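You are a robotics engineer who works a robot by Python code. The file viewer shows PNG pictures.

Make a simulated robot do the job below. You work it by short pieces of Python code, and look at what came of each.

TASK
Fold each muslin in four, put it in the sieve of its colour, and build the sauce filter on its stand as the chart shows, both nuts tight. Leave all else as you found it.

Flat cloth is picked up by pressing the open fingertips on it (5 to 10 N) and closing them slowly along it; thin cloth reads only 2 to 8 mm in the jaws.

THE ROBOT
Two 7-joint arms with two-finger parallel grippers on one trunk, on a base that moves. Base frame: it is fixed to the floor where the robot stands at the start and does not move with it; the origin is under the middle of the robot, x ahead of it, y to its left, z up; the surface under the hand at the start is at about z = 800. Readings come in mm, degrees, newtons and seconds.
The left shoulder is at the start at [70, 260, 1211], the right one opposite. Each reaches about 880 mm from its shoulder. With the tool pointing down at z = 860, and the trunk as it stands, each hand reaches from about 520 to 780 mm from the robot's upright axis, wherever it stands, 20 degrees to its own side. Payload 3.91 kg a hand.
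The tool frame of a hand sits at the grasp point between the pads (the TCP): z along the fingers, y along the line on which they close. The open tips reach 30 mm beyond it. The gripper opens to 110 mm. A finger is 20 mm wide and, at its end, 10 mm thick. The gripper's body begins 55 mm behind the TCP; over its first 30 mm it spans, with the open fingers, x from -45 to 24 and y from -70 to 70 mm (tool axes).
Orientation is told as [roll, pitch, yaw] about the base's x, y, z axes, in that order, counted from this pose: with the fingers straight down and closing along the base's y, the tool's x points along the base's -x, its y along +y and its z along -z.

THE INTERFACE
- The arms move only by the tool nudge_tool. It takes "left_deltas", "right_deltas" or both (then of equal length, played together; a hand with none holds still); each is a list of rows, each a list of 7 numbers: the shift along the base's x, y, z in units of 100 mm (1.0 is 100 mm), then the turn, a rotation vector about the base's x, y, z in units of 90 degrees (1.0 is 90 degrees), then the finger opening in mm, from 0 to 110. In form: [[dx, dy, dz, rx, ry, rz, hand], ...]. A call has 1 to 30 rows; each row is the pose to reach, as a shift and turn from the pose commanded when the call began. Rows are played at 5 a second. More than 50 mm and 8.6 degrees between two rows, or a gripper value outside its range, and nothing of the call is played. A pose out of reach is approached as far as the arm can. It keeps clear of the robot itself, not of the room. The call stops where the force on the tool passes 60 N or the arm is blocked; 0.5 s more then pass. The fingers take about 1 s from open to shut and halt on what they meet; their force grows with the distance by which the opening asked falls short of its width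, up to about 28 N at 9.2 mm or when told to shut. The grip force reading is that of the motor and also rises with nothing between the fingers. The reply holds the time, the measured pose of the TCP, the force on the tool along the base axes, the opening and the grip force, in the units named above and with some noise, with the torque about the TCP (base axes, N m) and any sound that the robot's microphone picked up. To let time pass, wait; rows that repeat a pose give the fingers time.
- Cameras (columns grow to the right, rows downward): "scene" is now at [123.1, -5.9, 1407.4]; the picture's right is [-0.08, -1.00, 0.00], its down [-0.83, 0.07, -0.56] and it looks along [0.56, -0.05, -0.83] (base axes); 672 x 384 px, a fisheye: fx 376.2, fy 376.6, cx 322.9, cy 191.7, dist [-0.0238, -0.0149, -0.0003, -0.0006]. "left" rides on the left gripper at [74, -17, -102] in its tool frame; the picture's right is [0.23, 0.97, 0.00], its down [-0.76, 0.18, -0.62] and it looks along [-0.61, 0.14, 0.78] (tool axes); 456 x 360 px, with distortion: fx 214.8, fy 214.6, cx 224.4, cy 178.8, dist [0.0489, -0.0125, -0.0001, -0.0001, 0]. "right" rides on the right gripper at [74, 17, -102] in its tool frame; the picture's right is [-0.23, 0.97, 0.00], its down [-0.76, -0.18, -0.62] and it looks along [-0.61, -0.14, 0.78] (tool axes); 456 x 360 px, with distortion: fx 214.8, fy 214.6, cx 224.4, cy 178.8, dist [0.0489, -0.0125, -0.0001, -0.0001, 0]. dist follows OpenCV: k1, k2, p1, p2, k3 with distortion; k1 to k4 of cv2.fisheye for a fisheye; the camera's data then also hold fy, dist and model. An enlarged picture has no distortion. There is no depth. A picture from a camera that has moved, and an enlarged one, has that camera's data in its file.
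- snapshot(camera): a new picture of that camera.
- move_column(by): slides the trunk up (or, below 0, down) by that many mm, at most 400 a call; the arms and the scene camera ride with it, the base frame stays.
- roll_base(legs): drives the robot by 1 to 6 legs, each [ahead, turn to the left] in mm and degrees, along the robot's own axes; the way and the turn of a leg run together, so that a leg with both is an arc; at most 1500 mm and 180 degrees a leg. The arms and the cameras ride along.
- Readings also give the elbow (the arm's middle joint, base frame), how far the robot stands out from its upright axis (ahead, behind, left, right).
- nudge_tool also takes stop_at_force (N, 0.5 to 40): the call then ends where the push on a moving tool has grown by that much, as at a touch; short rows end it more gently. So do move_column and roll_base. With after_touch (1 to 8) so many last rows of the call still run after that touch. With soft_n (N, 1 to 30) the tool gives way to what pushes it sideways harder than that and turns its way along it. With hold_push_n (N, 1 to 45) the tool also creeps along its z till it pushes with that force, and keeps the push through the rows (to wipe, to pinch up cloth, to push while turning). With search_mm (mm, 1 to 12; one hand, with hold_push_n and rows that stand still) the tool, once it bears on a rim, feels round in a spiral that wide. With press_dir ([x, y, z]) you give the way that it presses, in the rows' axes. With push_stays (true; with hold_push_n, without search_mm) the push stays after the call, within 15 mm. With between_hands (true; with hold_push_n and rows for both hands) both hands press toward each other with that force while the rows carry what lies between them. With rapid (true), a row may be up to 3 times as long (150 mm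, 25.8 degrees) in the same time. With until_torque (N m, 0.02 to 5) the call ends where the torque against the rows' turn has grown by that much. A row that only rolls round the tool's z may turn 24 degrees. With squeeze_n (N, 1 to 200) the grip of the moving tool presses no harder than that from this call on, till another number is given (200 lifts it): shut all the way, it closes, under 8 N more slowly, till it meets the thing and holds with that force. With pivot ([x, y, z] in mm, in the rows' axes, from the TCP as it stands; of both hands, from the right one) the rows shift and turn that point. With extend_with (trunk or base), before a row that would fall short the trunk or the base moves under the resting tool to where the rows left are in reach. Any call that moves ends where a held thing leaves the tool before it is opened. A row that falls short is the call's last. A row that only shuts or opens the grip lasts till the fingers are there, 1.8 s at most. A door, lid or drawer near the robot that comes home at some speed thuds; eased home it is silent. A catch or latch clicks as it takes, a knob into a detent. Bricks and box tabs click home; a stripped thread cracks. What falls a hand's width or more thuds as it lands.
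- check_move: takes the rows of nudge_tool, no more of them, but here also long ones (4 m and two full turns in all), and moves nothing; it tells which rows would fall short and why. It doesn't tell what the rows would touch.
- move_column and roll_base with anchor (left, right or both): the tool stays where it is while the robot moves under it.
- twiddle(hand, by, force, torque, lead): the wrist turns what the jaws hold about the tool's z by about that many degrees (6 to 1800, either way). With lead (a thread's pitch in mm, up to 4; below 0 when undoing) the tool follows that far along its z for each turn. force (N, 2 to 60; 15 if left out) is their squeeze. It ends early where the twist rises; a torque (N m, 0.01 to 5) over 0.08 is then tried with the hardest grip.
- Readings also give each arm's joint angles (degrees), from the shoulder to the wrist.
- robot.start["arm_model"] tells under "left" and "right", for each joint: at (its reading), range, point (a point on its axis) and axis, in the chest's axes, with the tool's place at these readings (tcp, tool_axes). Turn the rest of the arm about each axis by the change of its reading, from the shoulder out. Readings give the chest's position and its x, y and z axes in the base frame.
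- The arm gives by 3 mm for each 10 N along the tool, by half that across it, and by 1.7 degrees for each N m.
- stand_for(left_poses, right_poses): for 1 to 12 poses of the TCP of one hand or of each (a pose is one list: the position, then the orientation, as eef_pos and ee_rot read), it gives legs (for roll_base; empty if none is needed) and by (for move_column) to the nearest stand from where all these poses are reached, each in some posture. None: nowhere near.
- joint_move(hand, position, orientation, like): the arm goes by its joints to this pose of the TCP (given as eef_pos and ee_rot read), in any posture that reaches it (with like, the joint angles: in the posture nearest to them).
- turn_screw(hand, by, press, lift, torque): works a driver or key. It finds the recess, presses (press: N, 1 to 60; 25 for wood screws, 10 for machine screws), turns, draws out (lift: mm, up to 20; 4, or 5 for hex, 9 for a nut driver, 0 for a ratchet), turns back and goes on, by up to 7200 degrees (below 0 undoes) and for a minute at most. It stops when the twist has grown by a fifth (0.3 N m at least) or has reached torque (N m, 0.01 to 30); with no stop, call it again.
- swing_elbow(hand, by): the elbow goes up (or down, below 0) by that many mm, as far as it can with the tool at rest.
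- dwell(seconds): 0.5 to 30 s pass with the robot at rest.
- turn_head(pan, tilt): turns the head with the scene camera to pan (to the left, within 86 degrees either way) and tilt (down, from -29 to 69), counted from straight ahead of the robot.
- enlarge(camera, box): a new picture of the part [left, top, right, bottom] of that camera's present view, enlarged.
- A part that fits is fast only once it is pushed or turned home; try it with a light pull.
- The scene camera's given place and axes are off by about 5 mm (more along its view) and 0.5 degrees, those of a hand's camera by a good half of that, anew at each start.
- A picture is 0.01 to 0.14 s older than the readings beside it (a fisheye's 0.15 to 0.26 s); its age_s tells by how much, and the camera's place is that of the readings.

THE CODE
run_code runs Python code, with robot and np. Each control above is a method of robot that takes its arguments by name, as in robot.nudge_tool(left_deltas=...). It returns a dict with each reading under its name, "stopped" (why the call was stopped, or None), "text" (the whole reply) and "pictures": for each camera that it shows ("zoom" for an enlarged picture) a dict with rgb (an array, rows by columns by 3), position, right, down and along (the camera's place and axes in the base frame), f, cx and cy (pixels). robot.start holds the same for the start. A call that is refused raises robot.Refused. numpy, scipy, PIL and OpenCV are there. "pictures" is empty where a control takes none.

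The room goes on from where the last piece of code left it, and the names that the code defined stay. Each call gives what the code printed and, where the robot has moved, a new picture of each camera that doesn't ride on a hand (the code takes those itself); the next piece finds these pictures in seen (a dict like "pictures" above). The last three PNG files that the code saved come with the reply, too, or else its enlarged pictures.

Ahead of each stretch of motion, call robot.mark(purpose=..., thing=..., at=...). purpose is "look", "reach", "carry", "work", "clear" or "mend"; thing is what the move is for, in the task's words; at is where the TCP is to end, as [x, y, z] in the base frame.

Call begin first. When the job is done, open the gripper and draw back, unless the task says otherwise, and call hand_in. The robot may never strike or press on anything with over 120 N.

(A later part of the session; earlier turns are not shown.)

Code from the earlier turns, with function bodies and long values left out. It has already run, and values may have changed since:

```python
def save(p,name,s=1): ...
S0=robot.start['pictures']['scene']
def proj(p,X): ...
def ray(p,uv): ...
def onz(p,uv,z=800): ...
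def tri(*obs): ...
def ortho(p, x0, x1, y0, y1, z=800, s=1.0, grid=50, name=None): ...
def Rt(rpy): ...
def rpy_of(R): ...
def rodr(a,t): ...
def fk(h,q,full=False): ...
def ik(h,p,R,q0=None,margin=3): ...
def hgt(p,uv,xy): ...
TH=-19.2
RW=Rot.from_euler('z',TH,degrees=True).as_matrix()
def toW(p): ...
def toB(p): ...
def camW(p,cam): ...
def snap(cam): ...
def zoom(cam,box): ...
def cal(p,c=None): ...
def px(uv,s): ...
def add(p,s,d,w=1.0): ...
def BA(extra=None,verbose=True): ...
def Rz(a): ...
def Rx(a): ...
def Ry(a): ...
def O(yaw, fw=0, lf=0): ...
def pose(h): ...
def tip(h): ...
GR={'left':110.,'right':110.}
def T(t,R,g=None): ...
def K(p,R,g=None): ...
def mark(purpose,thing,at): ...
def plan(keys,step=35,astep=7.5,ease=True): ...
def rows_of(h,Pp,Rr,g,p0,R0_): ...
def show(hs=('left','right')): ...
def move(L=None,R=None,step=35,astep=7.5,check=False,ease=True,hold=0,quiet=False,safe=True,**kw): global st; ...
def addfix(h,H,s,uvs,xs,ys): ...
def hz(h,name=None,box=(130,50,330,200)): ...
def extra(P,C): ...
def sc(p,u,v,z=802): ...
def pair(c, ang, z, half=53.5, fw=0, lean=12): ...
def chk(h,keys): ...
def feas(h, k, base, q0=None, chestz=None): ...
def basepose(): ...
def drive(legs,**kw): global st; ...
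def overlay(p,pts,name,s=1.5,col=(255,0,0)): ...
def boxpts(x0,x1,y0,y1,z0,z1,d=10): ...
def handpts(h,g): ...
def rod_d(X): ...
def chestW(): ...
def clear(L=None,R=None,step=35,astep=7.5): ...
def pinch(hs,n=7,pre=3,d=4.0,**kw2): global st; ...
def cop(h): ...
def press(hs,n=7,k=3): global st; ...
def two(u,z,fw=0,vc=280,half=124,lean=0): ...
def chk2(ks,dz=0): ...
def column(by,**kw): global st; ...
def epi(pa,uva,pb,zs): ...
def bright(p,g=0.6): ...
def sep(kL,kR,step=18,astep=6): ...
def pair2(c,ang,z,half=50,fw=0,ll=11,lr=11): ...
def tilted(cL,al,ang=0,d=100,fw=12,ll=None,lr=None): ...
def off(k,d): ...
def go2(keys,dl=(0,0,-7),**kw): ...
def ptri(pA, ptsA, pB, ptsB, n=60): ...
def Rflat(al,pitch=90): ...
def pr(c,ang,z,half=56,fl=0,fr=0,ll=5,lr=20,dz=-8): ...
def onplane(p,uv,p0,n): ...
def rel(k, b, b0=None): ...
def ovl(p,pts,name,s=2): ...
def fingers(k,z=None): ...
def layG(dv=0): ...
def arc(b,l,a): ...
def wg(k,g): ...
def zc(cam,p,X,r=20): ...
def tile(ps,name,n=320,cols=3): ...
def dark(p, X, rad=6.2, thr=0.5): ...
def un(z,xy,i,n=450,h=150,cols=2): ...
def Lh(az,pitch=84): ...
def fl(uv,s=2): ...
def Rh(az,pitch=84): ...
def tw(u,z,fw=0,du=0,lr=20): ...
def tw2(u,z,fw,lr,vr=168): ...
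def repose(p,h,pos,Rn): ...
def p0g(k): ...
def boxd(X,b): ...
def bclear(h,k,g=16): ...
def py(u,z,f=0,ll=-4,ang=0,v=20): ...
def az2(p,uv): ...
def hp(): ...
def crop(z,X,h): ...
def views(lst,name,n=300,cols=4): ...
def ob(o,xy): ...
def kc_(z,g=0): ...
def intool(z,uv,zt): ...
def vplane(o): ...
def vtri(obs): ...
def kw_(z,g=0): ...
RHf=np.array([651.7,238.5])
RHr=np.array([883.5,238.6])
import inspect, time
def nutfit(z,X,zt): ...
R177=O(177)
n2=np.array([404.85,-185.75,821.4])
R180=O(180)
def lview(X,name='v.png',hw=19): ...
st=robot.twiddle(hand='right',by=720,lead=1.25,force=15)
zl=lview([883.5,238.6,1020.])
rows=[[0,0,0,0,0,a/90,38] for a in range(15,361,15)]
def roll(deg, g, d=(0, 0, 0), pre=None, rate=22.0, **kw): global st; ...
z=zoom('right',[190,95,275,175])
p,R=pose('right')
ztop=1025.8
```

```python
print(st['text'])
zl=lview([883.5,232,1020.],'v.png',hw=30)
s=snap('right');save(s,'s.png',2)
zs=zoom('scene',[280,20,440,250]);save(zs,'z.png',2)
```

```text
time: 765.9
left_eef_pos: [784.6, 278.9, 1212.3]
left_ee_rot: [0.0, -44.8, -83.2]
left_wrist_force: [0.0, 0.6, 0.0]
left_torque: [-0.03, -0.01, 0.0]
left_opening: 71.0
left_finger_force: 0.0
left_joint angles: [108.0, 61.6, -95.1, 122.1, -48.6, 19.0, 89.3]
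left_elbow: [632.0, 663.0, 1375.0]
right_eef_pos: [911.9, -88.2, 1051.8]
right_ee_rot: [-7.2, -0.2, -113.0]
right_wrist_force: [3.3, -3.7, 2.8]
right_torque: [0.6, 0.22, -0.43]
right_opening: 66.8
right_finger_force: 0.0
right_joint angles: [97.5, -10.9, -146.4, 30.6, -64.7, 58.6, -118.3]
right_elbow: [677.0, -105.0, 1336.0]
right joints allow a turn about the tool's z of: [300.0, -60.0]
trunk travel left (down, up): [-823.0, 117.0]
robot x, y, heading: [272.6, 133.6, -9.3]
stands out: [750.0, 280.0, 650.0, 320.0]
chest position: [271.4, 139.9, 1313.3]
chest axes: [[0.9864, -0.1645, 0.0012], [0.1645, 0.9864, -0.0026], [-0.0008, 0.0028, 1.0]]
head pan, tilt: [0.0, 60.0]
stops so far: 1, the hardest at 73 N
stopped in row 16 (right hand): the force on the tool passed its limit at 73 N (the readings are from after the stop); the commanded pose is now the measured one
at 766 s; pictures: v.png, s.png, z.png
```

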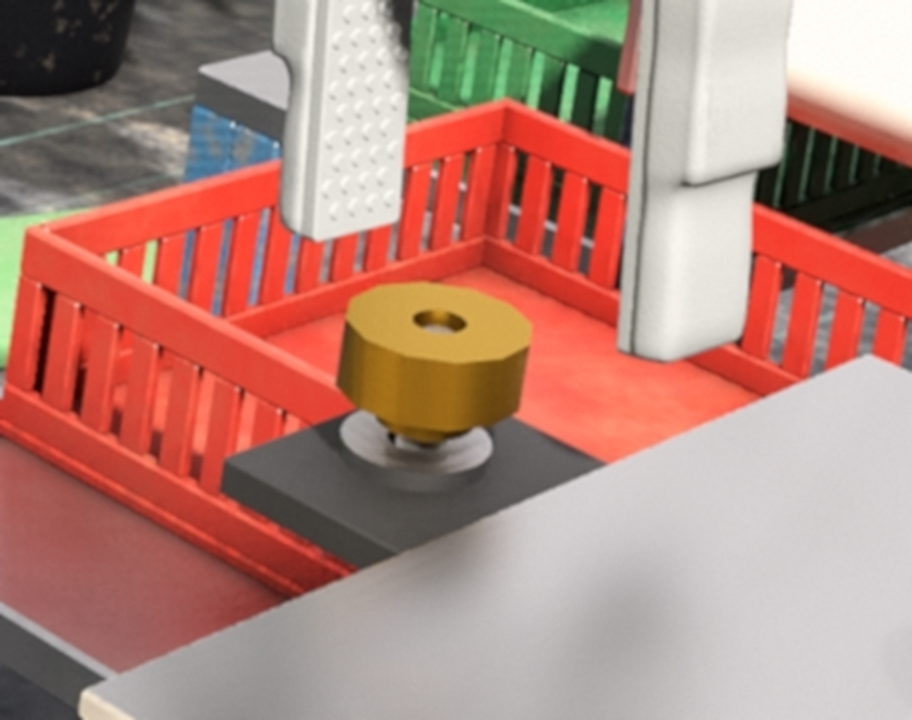

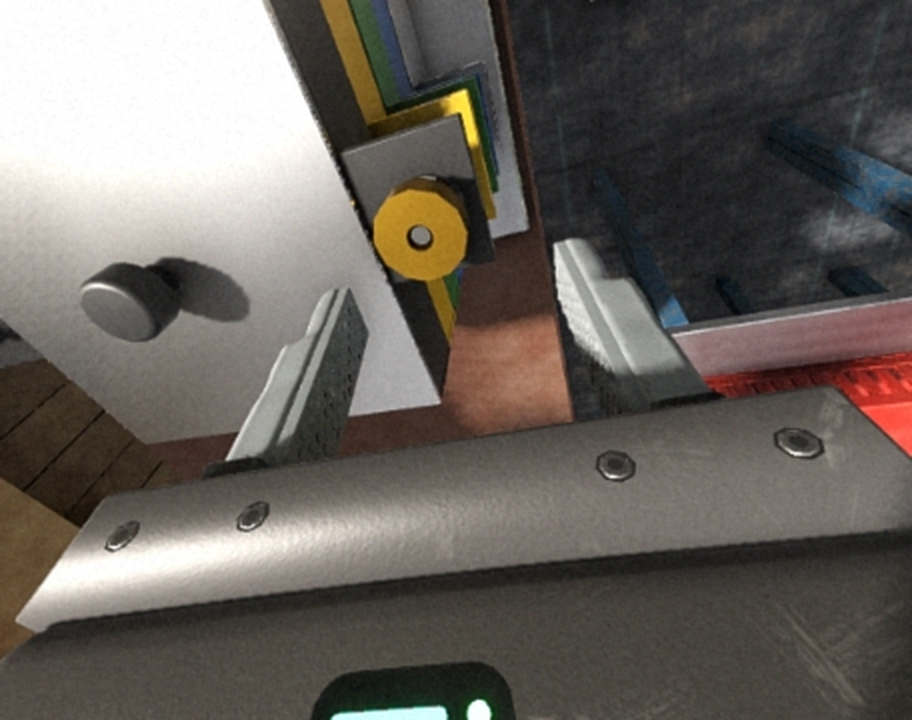

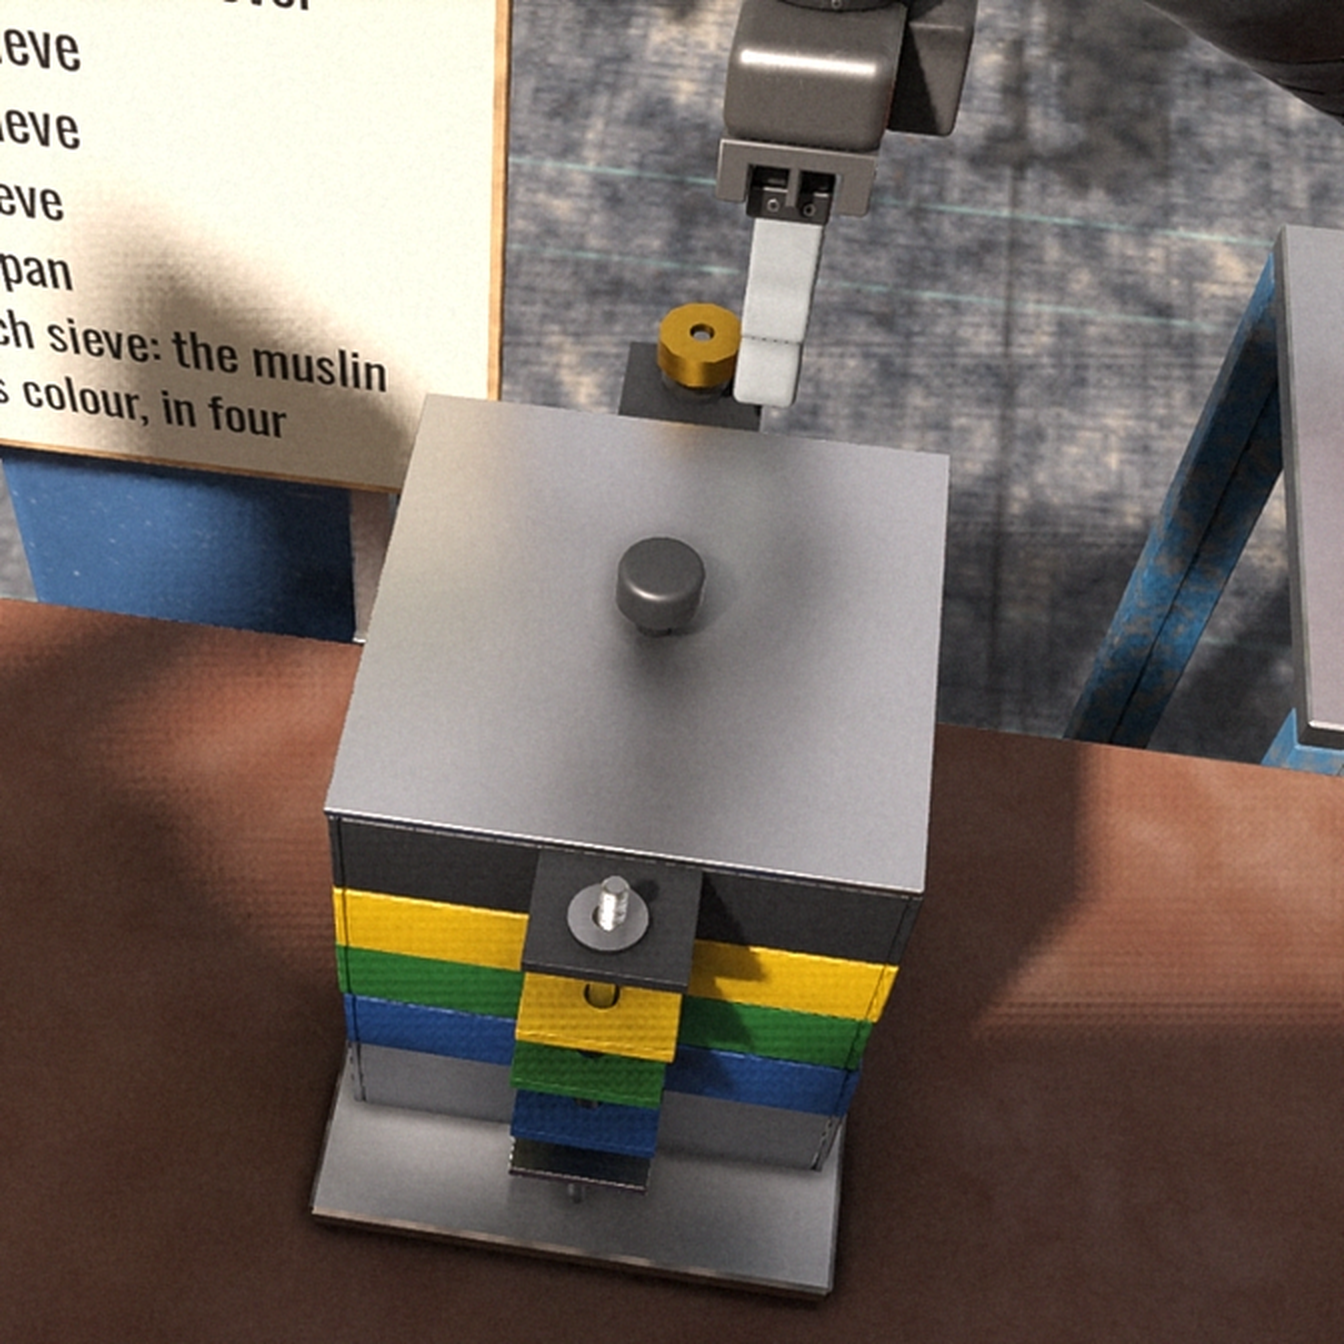

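```python
r=robot.snapshot(camera='scene');print(r['text'][:1500])
import types
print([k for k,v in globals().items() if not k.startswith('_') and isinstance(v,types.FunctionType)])
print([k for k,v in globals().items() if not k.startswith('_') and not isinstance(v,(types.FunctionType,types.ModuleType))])
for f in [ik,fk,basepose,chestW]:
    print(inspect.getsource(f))
print(robot.start['text'])
```

```text
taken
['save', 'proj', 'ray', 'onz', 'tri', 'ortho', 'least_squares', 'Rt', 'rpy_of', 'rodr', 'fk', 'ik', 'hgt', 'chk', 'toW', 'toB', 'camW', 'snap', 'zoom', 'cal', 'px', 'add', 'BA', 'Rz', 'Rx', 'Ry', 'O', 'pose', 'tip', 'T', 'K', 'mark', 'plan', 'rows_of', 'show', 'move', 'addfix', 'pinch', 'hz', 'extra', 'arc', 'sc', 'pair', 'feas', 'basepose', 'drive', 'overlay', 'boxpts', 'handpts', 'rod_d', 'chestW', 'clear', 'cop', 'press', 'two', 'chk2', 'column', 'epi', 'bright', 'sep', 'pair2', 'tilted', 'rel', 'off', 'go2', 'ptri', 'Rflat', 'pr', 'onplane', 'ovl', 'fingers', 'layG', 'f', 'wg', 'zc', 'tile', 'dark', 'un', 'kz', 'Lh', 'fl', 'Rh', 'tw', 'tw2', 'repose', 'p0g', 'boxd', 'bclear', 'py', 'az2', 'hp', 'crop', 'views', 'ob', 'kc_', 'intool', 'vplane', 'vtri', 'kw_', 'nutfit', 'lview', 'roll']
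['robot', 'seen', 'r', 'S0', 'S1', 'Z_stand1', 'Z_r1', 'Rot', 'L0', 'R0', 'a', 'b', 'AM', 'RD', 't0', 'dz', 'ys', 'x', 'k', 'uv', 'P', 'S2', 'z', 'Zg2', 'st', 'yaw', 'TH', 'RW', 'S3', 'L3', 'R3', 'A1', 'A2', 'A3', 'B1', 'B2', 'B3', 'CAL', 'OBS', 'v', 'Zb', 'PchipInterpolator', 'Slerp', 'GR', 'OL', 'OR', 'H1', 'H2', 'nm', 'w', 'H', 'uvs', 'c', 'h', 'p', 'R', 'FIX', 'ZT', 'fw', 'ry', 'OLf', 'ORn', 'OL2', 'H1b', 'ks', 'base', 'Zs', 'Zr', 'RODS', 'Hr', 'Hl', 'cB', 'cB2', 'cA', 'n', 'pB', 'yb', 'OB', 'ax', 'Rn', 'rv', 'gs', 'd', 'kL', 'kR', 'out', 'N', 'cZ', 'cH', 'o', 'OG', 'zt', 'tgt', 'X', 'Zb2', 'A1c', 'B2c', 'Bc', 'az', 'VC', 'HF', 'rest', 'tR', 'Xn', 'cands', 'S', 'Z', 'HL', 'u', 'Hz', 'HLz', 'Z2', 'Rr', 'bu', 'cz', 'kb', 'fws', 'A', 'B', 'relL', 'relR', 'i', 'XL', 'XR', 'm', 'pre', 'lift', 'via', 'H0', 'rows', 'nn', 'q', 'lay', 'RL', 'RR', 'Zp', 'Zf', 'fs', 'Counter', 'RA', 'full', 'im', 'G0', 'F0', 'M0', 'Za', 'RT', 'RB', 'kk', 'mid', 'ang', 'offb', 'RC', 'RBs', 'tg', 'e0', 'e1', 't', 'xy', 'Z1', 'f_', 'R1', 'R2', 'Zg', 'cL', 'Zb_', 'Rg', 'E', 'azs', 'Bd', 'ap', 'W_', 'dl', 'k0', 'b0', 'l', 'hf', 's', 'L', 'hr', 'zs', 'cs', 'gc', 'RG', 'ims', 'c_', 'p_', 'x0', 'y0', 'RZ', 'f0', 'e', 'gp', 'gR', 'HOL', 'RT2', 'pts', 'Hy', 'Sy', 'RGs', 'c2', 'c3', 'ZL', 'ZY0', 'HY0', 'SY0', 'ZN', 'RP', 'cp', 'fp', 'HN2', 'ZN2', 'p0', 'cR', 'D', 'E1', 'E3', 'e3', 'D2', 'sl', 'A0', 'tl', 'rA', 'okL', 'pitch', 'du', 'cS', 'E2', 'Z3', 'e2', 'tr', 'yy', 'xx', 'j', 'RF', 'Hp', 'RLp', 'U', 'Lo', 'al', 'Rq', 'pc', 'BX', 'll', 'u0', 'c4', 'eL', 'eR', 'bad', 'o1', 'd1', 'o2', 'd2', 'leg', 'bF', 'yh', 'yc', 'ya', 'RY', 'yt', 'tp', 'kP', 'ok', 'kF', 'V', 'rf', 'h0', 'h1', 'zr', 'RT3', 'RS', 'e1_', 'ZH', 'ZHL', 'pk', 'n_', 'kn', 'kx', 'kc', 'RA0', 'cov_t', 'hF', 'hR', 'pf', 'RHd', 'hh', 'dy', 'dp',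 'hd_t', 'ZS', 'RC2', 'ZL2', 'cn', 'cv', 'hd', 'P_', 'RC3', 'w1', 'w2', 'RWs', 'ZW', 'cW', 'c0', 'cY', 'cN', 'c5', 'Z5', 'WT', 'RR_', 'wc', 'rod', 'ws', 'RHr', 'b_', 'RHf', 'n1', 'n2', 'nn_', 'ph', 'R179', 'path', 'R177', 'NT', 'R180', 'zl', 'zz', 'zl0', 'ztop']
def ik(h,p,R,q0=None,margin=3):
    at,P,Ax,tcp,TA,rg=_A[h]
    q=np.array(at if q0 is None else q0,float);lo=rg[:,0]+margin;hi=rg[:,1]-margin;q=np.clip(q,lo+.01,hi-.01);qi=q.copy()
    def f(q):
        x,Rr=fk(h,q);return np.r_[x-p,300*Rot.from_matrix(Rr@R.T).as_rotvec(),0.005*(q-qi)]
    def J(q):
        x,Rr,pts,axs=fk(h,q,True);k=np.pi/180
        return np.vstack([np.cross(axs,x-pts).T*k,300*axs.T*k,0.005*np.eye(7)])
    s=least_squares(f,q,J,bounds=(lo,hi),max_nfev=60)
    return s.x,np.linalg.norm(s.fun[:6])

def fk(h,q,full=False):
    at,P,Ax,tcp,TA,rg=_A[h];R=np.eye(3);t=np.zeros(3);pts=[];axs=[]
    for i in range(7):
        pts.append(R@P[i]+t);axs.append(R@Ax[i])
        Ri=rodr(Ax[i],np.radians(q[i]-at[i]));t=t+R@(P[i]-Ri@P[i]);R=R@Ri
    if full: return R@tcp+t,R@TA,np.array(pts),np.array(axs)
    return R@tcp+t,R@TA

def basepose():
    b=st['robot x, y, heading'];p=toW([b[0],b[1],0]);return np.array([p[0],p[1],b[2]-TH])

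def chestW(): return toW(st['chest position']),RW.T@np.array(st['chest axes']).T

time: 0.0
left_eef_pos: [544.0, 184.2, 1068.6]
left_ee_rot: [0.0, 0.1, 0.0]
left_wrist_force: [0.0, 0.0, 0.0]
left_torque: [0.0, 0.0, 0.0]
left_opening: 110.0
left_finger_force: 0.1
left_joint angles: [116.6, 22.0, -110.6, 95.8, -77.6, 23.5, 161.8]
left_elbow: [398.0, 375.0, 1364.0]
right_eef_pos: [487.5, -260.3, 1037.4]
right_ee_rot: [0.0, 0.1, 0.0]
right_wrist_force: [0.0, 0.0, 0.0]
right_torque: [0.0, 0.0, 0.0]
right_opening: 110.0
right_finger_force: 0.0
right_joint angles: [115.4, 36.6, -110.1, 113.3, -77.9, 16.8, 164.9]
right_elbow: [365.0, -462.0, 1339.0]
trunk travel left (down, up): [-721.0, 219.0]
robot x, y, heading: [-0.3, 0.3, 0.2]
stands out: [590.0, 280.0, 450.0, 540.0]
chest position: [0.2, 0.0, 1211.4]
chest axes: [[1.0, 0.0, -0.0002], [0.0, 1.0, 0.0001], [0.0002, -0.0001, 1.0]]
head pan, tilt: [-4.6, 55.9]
at 766 s; pictures: none, as the robot has not moved
```

```python
print(TH, basepose())
for nm_ in ['S0','S1','S2','S3']:
    v_=globals()[nm_];print(nm_,type(v_),list(v_.keys()) if isinstance(v_,dict) else None)
save(robot.start['pictures']['scene'],'a.png',1.5)
def Cx_of(h): return Rz(h)
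def post(b,hd,cz,rod,yaw,q0):
    Cx=Rz(hd);c=np.array([b[0],b[1],cz]);p=np.array([rod[0],rod[1],1044.])
    return ik('right',(p-c)@Cx,Cx.T@O(yaw),q0,margin=2)
for b,hd in [((213.8,215.9),10),((213.8,215.9),22),((213.8,215.9),28),((263,224.6),10),((283,228),10),((245,225),20)]:
  for cz in (1313,1250):
    o_=[]
    for rod in (RHr,RHf):
        q,e=post(b,hd,cz,rod,180,[100,0,-120,70,-65,25,-20]);o_.append((q.round().astype(int).tolist(),round(e,1)))
    print(b,hd,cz,o_)
```

```text
-19.2 [213.50041452 215.81773096   9.9       ]
S0 <class 'dict'> ['position', 'right', 'down', 'along', 'f', 'cx', 'cy', 'fy', 'dist', 'model', 'age_s', 'rgb']
S1 <class 'dict'> ['position', 'right', 'down', 'along', 'f', 'cx', 'cy', 'fy', 'dist', 'model', 'age_s', 'rgb']
S2 <class 'dict'> ['position', 'right', 'down', 'along', 'f', 'cx', 'cy', 'fy', 'dist', 'model', 'age_s', 'rgb']
S3 <class 'dict'> ['position', 'right', 'down', 'along', 'f', 'cx', 'cy', 'fy', 'dist', 'model', 'age_s', 'rgb', 'cam']
(213.8, 215.9) 10 1313 [([101, -6, -131, 47, -64, 36, -23], np.float64(0.0)), ([105, 6, -111, 112, -66, 7, 24], np.float64(0.0))]
(213.8, 215.9) 10 1250 [([107, -6, -132, 48, -67, 41, -24], np.float64(0.0)), ([112, 8, -107, 114, -69, 14, 25], np.float64(0.0))]
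(213.8, 215.9) 22 1313 [([103, 18, -122, 71, -67, 21, -14], np.float64(0.0)), ([108, 19, -116, 125, -64, 3, 35], np.float64(0.0))]
(213.8, 215.9) 22 1250 [([109, 18, -122, 72, -71, 25, -15], np.float64(0.0)), ([115, 20, -112, 127, -66, 12, 37], np.float64(0.0))]
(213.8, 215.9) 28 1313 [([105, 28, -123, 81, -67, 17, -10], np.float64(0.0)), ([109, 25, -119, 131, -63, 0, 40], np.float64(0.0))]
(213.8, 215.9) 28 1250 [([111, 28, -122, 81, -72, 22, -11], np.float64(0.0)), ([118, 26, -115, 133, -64, 10, 42], np.float64(0.0))]
(263, 224.6) 10 1313 [([102, 3, -120, 68, -67, 22, -14], np.float64(0.0)), ([104, 5, -108, 122, -68, 3, 35], np.float64(0.0))]
(263, 224.6) 10 1250 [([109, 3, -119, 69, -71, 27, -14], np.float64(0.0)), ([114, 7, -106, 124, -66, 12, 37], np.float64(0.0))]
(283, 228) 10 1313 [([103, 5, -118, 75, -67, 19, -9], np.float64(0.0)), ([103, 4, -107, 126, -69, 2, 40], np.float64(0.0))]
(283, 228) 10 1250 [([109, 6, -116, 76, -71, 24, -10], np.float64(0.0)), ([113, 6, -104, 128, -67, 11, 41], np.float64(0.0))]
(245, 225) 20 1313 [([104, 18, -120, 79, -67, 18, -9], np.float64(0.0)), ([105, 16, -112, 129, -68, 1, 40], np.float64(0.0))]
(245, 225) 20 1250 [([110, 18, -119, 80, -71, 23, -10], np.float64(0.0)), ([116, 17, -111, 131, -64, 11, 42], np.float64(0.0))]
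at 766 s; pictures: a.png
```

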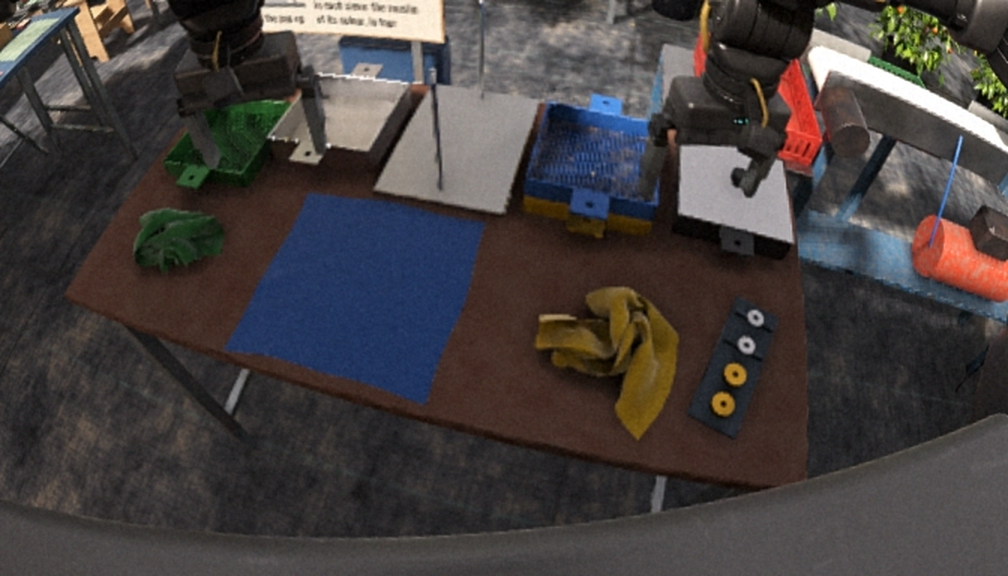

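```python
def post2(b,hd,cz,p,yaw,q0):
    Cx=Rz(hd);c=np.array([b[0],b[1],cz])
    return ik('right',(np.array(p,float)-c)@Cx,Cx.T@O(yaw),q0,margin=2)
b=basepose()[:2]
for hd in (10,18,21,24):
    print(hd)
    for nm_,p_,yw,q0 in [('rear',(883.5,238.4,1044),180,[100,0,-120,70,-65,25,-20]),('front',(651.7,238.5,1044),180,[105,6,-111,112,-66,7,24]),('n2',(404.85,-185.75,841),177,[67,84,-135,130,-29,-39,-53]),('n2up',(415,-195,875),177,[81,89,-139,135,-41,-37,-51]),('n2up2',(520,-225,900),177,[81,89,-139,135,-41,-37,-51])]:
        q,e=post2(b,hd,1313,p_,yw,q0);print('  ',nm_,q.round().astype(int).tolist(),round(e,1))
print([onz(cal(dict(S0,cam='scene')) if False else S0,u_,800)@RW for u_ in [(46,198),(290,286),(500,326)]])
move(R=[T((885,222,1040),O(-94),60),T((883.5,236,1055),O(-94),50)],step=10,check=True)
```

```text
10
   rear [101, -6, -131, 47, -64, 36, -23] 0.0
   front [105, 6, -111, 112, -66, 7, 24] 0.0
   n2 [60, 84, -138, 134, -17, -46, -60] 0.0
   n2up [77, 91, -144, 138, -32, -43, -55] 0.0
   n2up2 [89, 90, -131, 129, -56, -25, -45] 0.0
18
   rear [102, 10, -123, 64, -67, 24, -17] 0.0
   front [106, 15, -113, 121, -67, 4, 31] 0.0
   n2 [49, 87, -145, 133, 9, -45, -73] 0.0
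   n2up [63, 99, -145, 137, -12, -43, -69] 0.0
   n2up2 [82, 104, -127, 131, -51, -26, -52] 0.0
21
   rear [103, 16, -123, 69, -67, 22, -15] 0.0
   front [106, 18, -113, 124, -67, 3, 34] 0.0
   n2 [41, 87, -145, 133, 20, -44, -77] 0.0
   n2up [53, 99, -145, 137, 2, -41, -75] 0.0
   n2up2 [79, 108, -127, 131, -48, -26, -55] 0.0
24
   rear [104, 21, -122, 74, -67, 19, -13] 0.0
   front [106, 22, -114, 127, -67, 2, 37] 0.0
   n2 [33, 85, -145, 132, 30, -42, -80] 0.0
   n2up [42, 96, -145, 136, 17, -40, -80] 0.0
   n2up2 [76, 112, -128, 130, -44, -26, -58] 0.0
[array([328.19772751, 784.84558503, 800.        ]), array([313.87189454, 143.72661603, 800.        ]), array([ 318.60476619, -234.10465611,  800.        ])]
6 rows: every row is in reach
at 766 s; pictures: scene
```

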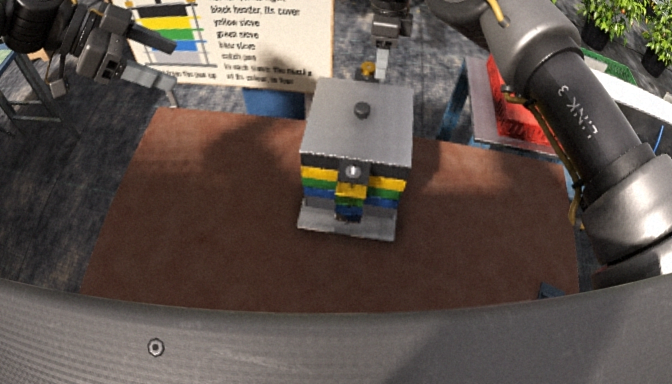

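```python
GR['right']=66.
mark('mend','lift the hand clear of the rear nut',np.array([880,205,1076.]))
move(R=[T((884,214,1036),O(-94),66),T((878,203,1047),O(-96),62)],step=8,astep=3,ease=False)
path=[T((820,90,1048),O(-120),55),T((630,-110,975),O(-160),45),T((480,-205,885),R177,42),T((n2[0]+1,n2[1]-1,845),R177,42)]
ok=move(R=path,check=True)
if ok and not st['stopped']:
    mark('reach','second nut',np.array([n2[0],n2[1],841.]))
    move(R=path,step=36)
    time.sleep(0.6)
    z=zoom('right',[150,70,300,200]);save(z,'z.png')
    print(nutfit(z,n2,821.4), onz(cal(z),dark(z,n2,4.2),821.4))
```

```text
right tcp [ 883.8  200.8 1070.2] tip [ 885.7  199.9 1040.3] rpy [  3.7  -1.5 -93. ] F [-0.  -0.5  0.1] T [0.07 0.01 0.  ] open 61.7 gf 0.1 q [103, 2, -121, 57, -71, 23, -112]
t 767.6 stopped: None ["right joints allow a turn about the tool's z of: [290.0, -80.0]", 'stops so far: 1, the hardest at 73 N'] chest [ 213.  219. 1312.]
21 rows: every row is in reach
right tcp [ 405.  -186.4  875.1] tip [ 405.  -186.3  845.1] rpy [ -0.1  -0.1 176.8] F [ 0.  -0.1  0.4] T [0.01 0.01 0.  ] open 40.7 gf 0.1 q [68, 90, -138, 139, -30, -45, -55]
t 772.3 stopped: None ["right joints allow a turn about the tool's z of: [220.0, -110.0]", 'stops so far: 1, the hardest at 73 N'] chest [ 213.  219. 1314.]
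(array([ 404.83342003, -185.69405458]), np.float64(14.500130487428088), np.float64(26.88021632731251), np.float64(0.19548645085052357)) [ 404.92939521 -185.66774251  821.4       ]
at 772 s; pictures: scene, z.png
```

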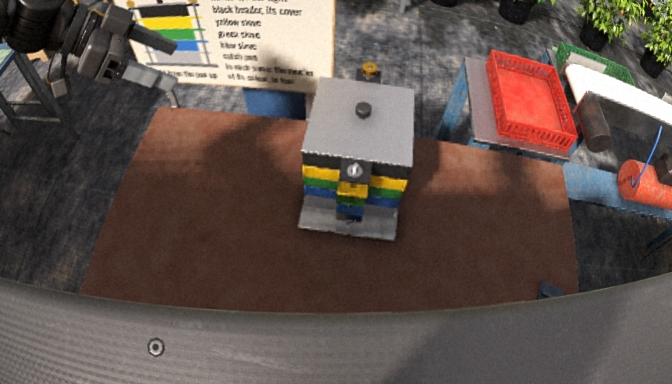

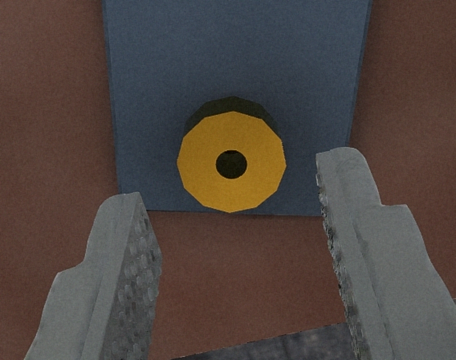

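```python
n2=np.array([404.9,-185.7,821.4])
mark('reach','second nut',np.array([n2[0],n2[1],841.]))
move(R=[T((n2[0]+.3,n2[1],828),R177,41),T((n2[0]+.3,n2[1],811.2),R177,41)],step=12,quiet=True)
show(['right'])
st=robot.nudge_tool(right_deltas=[[0,0,0,0,0,0,0]]*2,squeeze_n=20);GR['right']=0.
show(['right'])
time.sleep(0.5)
z=zoom('right',[190,105,262,170]);save(z,'z.png')
p,R=pose('right');zt=p[2]-821.4
NT=intool(z,dark(z,p+R[:,2]*zt,4.2),zt);print(NT)
tf=np.array([RHf[0]-NT[0],RHf[1],1038.])
path=[T((410,-190,832),R177,0),T((512,-215,875),R177,0),T((650,-115,975),R180,0),T((690,75,1046),R180,0),T((660,200,1048),R180,0),T((tf[0],tf[1]-3,1044),R180,0),T(tf,R180,0)]
move(R=path,check=True)
```

```text
right tcp [ 405.4 -186.   840.8] tip [ 405.4 -185.9  810.8] rpy [ -0.2  -0.1 176.8] F [-0.  -0.2  0.5] T [ 0.03 -0.01 -0.01] open 40.7 gf 0.0 q [57, 84, -134, 134, -19, -45, -60]
t 773.8 stopped: None ["right joints allow a turn about the tool's z of: [230.0, -110.0]", 'stops so far: 1, the hardest at 73 N'] chest [ 213.  219. 1314.]
right tcp [ 405.5 -185.9  840.7] tip [ 405.4 -185.8  810.7] rpy [ -0.2  -0.2 176.8] F [-0.4 -0.   1. ] T [ 0.01 -0.03 -0.01] open 28.6 gf 17.1 q [57, 84, -134, 133, -19, -45, -59]
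t 775.1 stopped: None ["right joints allow a turn about the tool's z of: [230.0, -110.0]", 'stops so far: 1, the hardest at 73 N'] chest [ 213.  219. 1314.]
[-0.80608215 -0.04080919 19.3       ]
22 rows: every row is in reach
at 775 s; pictures: scene, z.png
```

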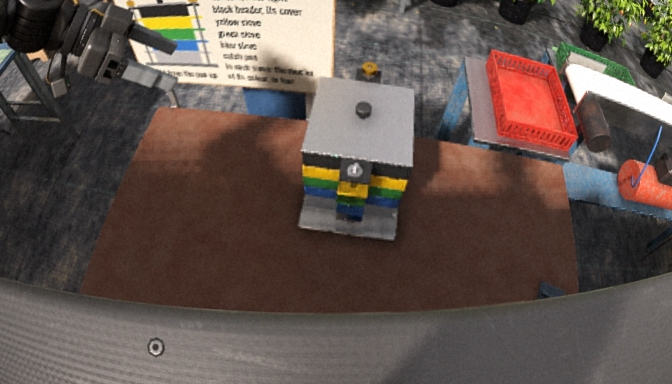

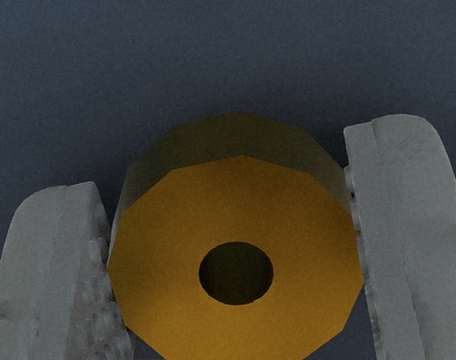

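```python
mark('carry','second nut to the front rod',tf+[0,0,30])
move(R=path,step=36)
time.sleep(0.8)
z=zoom('right',[190,80,275,165]);save(z,'z.png',2)
print(tip('right'),proj(cal(z),[[RHf[0],RHf[1],1007],[RHf[0],RHf[1],1025]])*2)
zl=lview([RHf[0],RHf[1],1028.],hw=24)
for zz in (1007,1025,1049): print(zz,np.array([912,720])-proj(cal(zl),[[RHf[0],RHf[1],zz]])[0]*2-1.5)
```

```text
right tcp [ 652.5  238.6 1068. ] tip [ 652.7  238.5 1038. ] rpy [   0.1    0.3 -179.9] F [-0.1 -0.6 -0.3] T [ 0.07 -0.02  0.  ] open 28.6 gf 17.0 q [106, 7, -108, 112, -70, 9, 24]
t 780.0 stopped: None ["right joints allow a turn about the tool's z of: [150.0, -200.0]", 'stops so far: 1, the hardest at 73 N'] chest [ 213.  219. 1313.]
[ 652.69656111  238.51640103 1038.00045692] [[410.05387489 394.01475809]
 [411.97583139 483.902443  ]]
1007 [407.96310645 569.69351877]
1025 [448.02753063 391.3739328 ]
1049 [502.18536966 150.32707812]
at 780 s; pictures: scene, z.png, v.png
```

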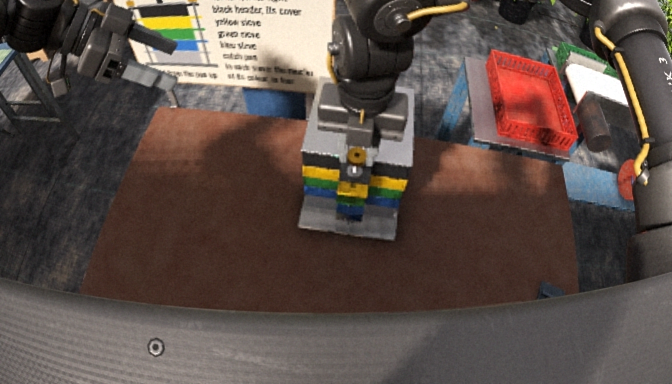

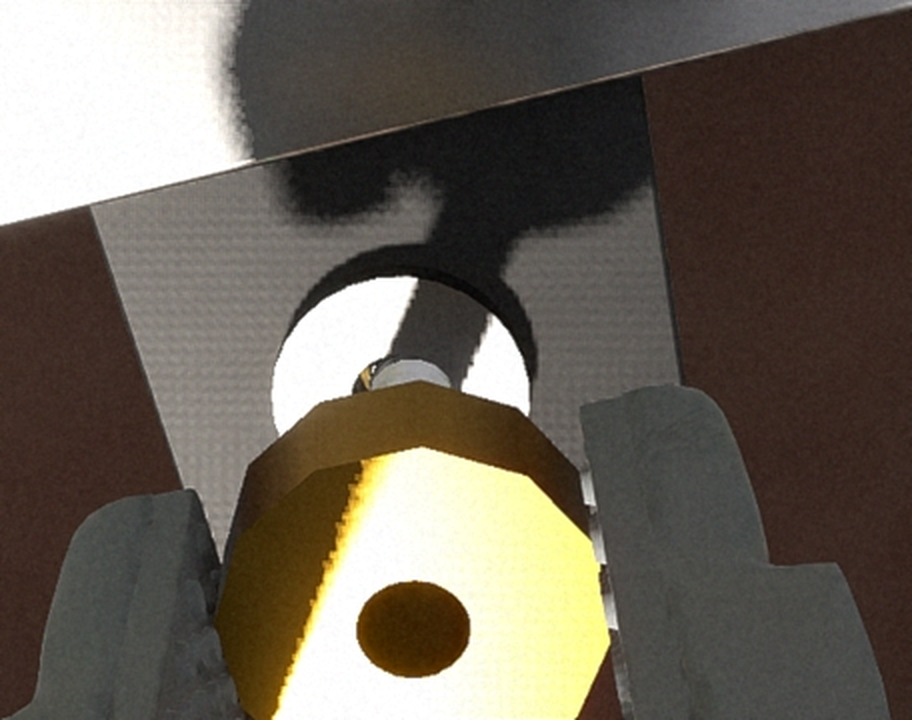

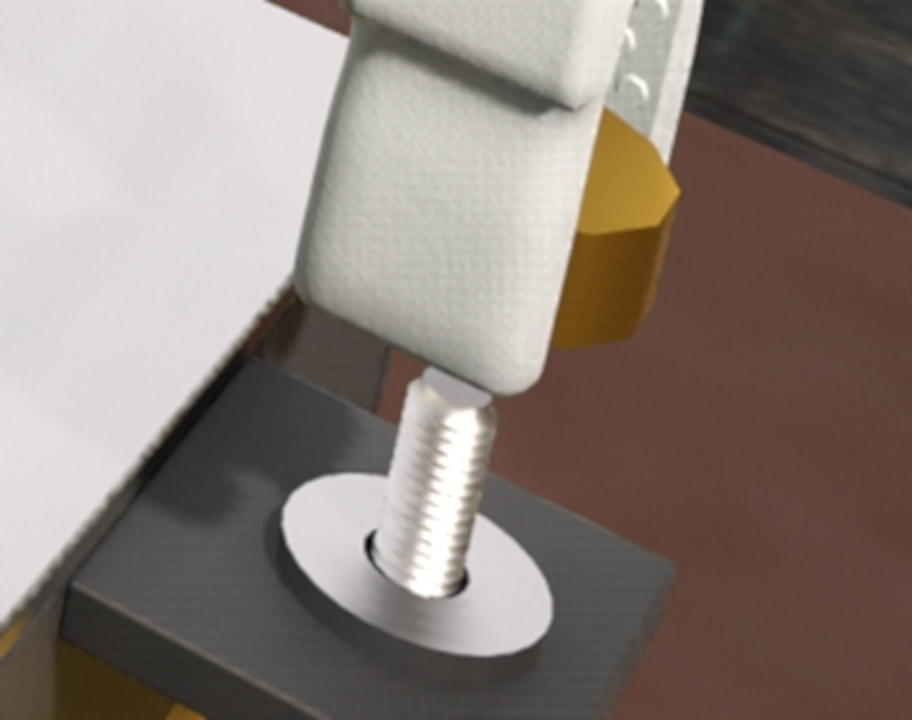

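```python
mark('carry','second nut onto the front rod',np.array([tf[0],tf[1],1046.]))
move(R=[T((tf[0],tf[1],1021),R180,0),T((tf[0],tf[1],1012),R180,0)],step=[2.0,1.0],ease=False,stop_at_force=3)
time.sleep(0.6)
zl=lview([RHf[0],RHf[1],1018.],hw=24)
z=zoom('right',[190,80,275,165]);save(z,'z.png')
```

```text
right tcp [ 652.4  238.6 1058.3] tip [ 652.5  238.5 1028.3] rpy [   0.2    0.2 -179.9] F [-1.  -1.3 -0.8] T [0.01 0.04 0.01] open 28.6 gf 16.7 q [105, 7, -108, 112, -69, 8, 24]
t 781.8 stopped: stopped in row 7 (right hand): the force on the tool changed by as much as was asked; the commanded pose now lies on the row's line, as far along as the tool got ["right joints allow a turn about the tool's z of: [150.0, -200.0]", 'stops so far: 1, the hardest at 73 N', "stopped in row 7 (right hand): the force on the tool changed by as much as was asked; the commanded pose now lies on the row's line, as far along as the tool got"] chest [ 213.  219. 1313.]
at 782 s; pictures: scene, v.png, z.png
```

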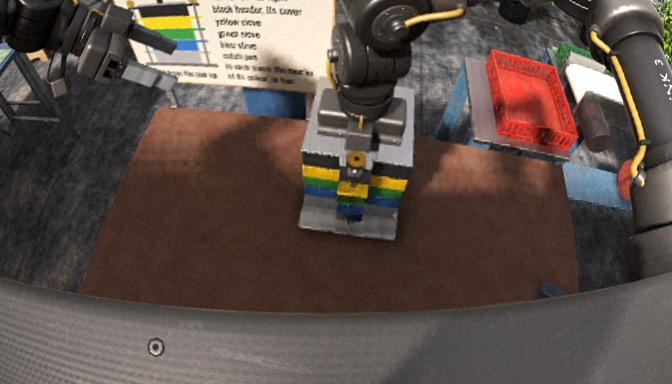

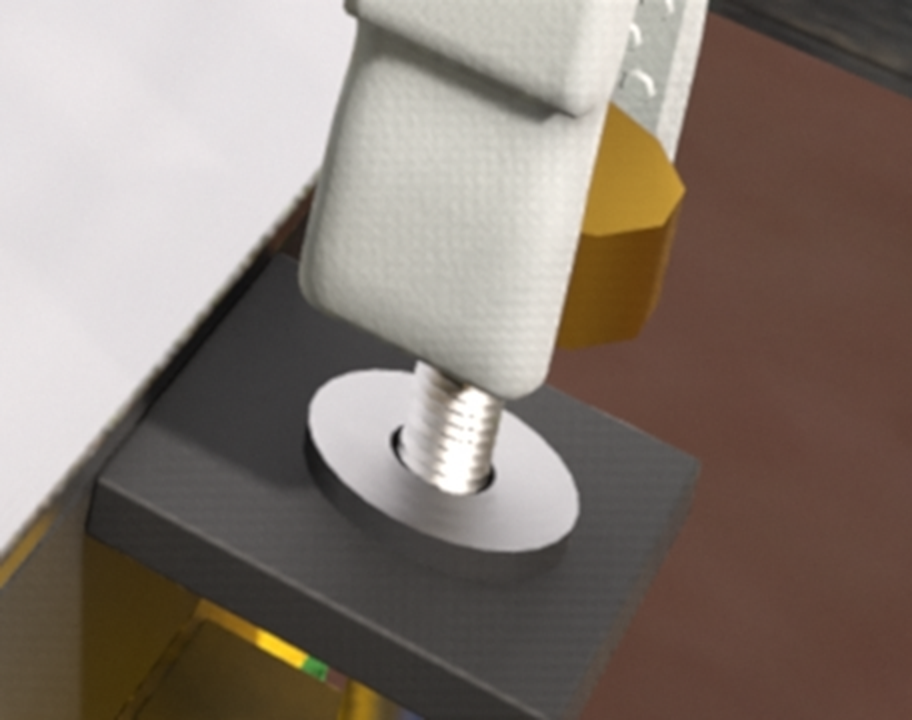

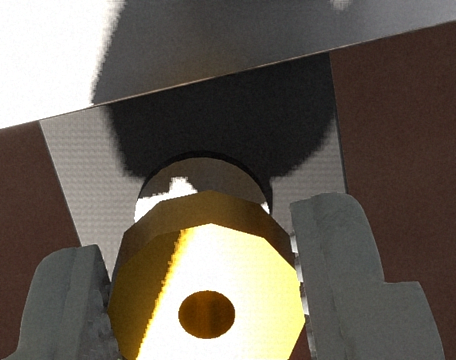

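```python
t_=tip('right')+[-.3,-.3,0]
move(R=[T((t_[0],t_[1],1027),R180,0),T((t_[0],t_[1],1012),R180,0)],step=[1.0,1.1],ease=False,stop_at_force=4)
time.sleep(0.6)
zl=lview([RHf[0],RHf[1],1018.],hw=24)
z=zoom('right',[190,80,275,165]);save(z,'z.png')
```

```text
right tcp [ 652.9  238.5 1058.5] tip [ 652.7  238.6 1028.5] rpy [  -0.2   -0.3 -179.9] F [-0.6 -1.1  0.4] T [ 0.04 -0.01  0.  ] open 28.6 gf 17.3 q [105, 7, -108, 112, -69, 8, 23]
t 783.1 stopped: stopped in row 4 (right hand): the force on the tool changed by as much as was asked; the commanded pose now lies on the row's line, as far along as the tool got ["right joints allow a turn about the tool's z of: [150.0, -200.0]", 'stops so far: 1, the hardest at 73 N', "stopped in row 4 (right hand): the force on the tool changed by as much as was asked; the commanded pose now lies on the row's line, as far along as the tool got"] chest [ 213.  219. 1313.]
at 783 s; pictures: scene, v.png, z.png
```

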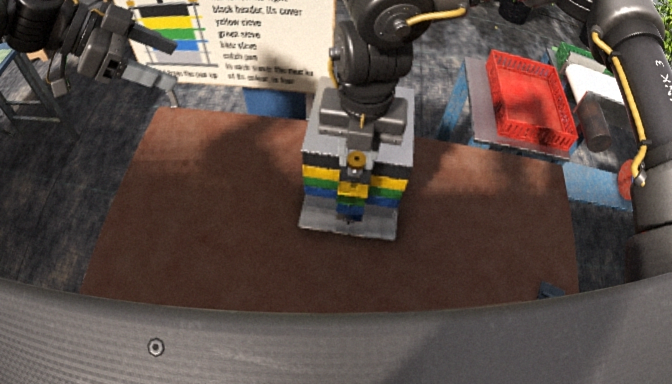

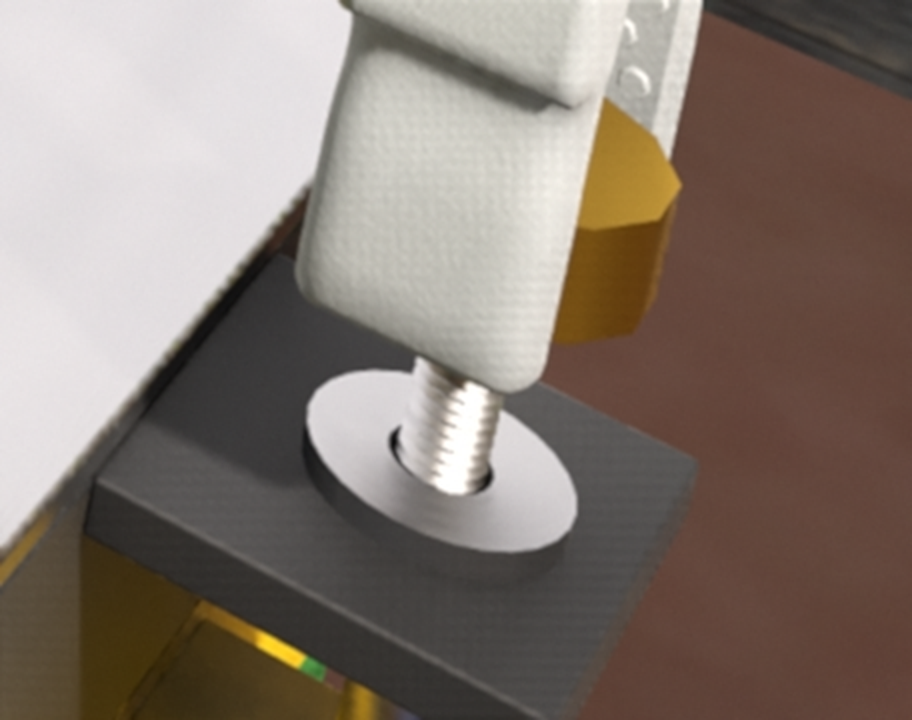

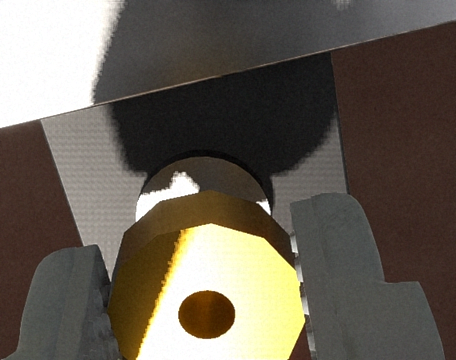

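```python
mark('work','set the second nut onto the front rod',np.array([652.3,238.3,1046.5]))
st=robot.nudge_tool(right_deltas=[[0,0,0,0,0,0,0]]*2,hold_push_n=4,search_mm=2)
show(['right'])
time.sleep(0.6)
zl=lview([RHf[0],RHf[1],1018.],hw=24)
z=zoom('right',[190,80,275,165]);save(z,'z.png')
```

```text
right tcp [ 652.5  237.9 1046.7] tip [ 652.3  238.1 1016.7] rpy [ -0.4  -0.3 179.6] F [ 1.7  2.8 -2.2] T [ 0.1  -0.03  0.  ] open 28.6 gf 17.0 q [104, 7, -109, 112, -69, 6, 24]
t 789.4 stopped: stopped in row 2 (right hand): it sank and bears again, or is held from two sides; the commanded pose is now the measured one ["right joints allow a turn about the tool's z of: [150.0, -200.0]", 'the right tool went since the first touch: [-0.1, -0.1, 0.0]', 'stops so far: 1, the hardest at 73 N', 'stopped in row 2 (right hand): it sank and bears again, or is held from two sides; the commanded pose is now the measured one'] chest [ 213.  219. 1313.]
at 789 s; pictures: scene, v.png, z.png
```

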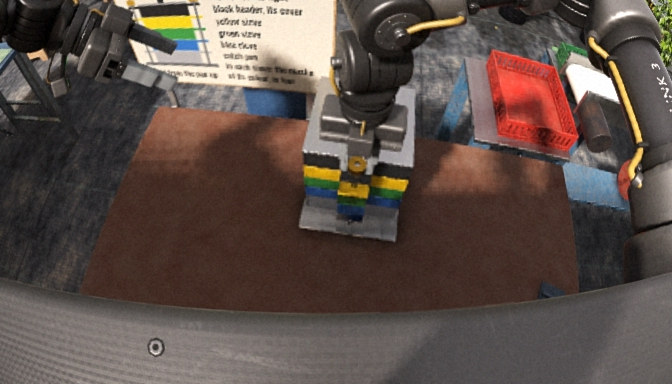

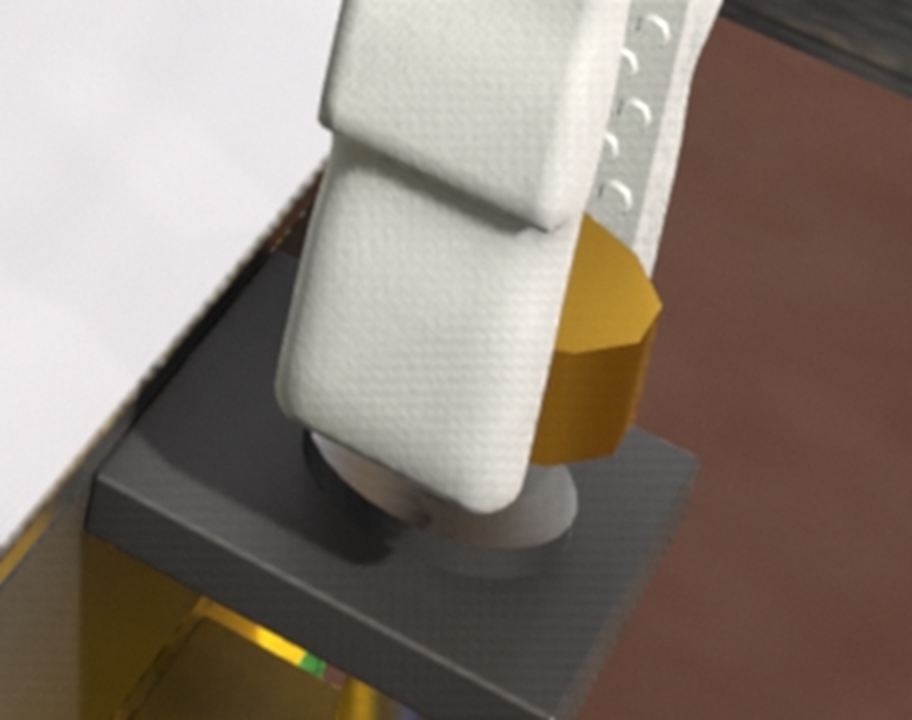

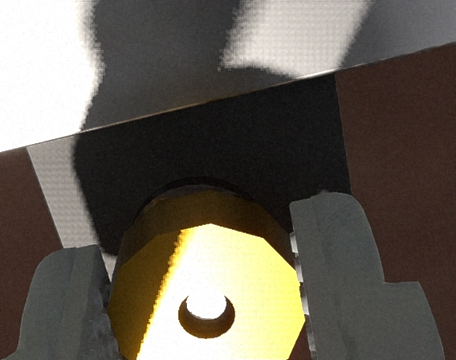

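```python
mark('work','screw the front nut down',np.array([652.0,238.3,1043.]))
st=robot.twiddle(hand='right',by=360,lead=1.25,force=15)
GR['right']=st['right_opening']
show(['right'])
time.sleep(0.6)
zl=lview([RHf[0],RHf[1],1018.],hw=24)
z=zoom('right',[190,80,275,165]);save(z,'z.png')
```

```text
right tcp [ 652.1  237.9 1045.3] tip [ 651.9  238.3 1015.3] rpy [ -0.7  -0.5 179.6] F [ 0.3 -0.1  0.4] T [0.02 0.04 0.  ] open 44.5 gf 0.0 q [94, 9, -97, 110, -82, 2, 21]
t 806.5 stopped: None ['stops so far: 1, the hardest at 73 N', 'fingers rolled: 360.0', 'strokes: 4'] chest [ 213.  219. 1315.]
at 806 s; pictures: scene, v.png, z.png
```

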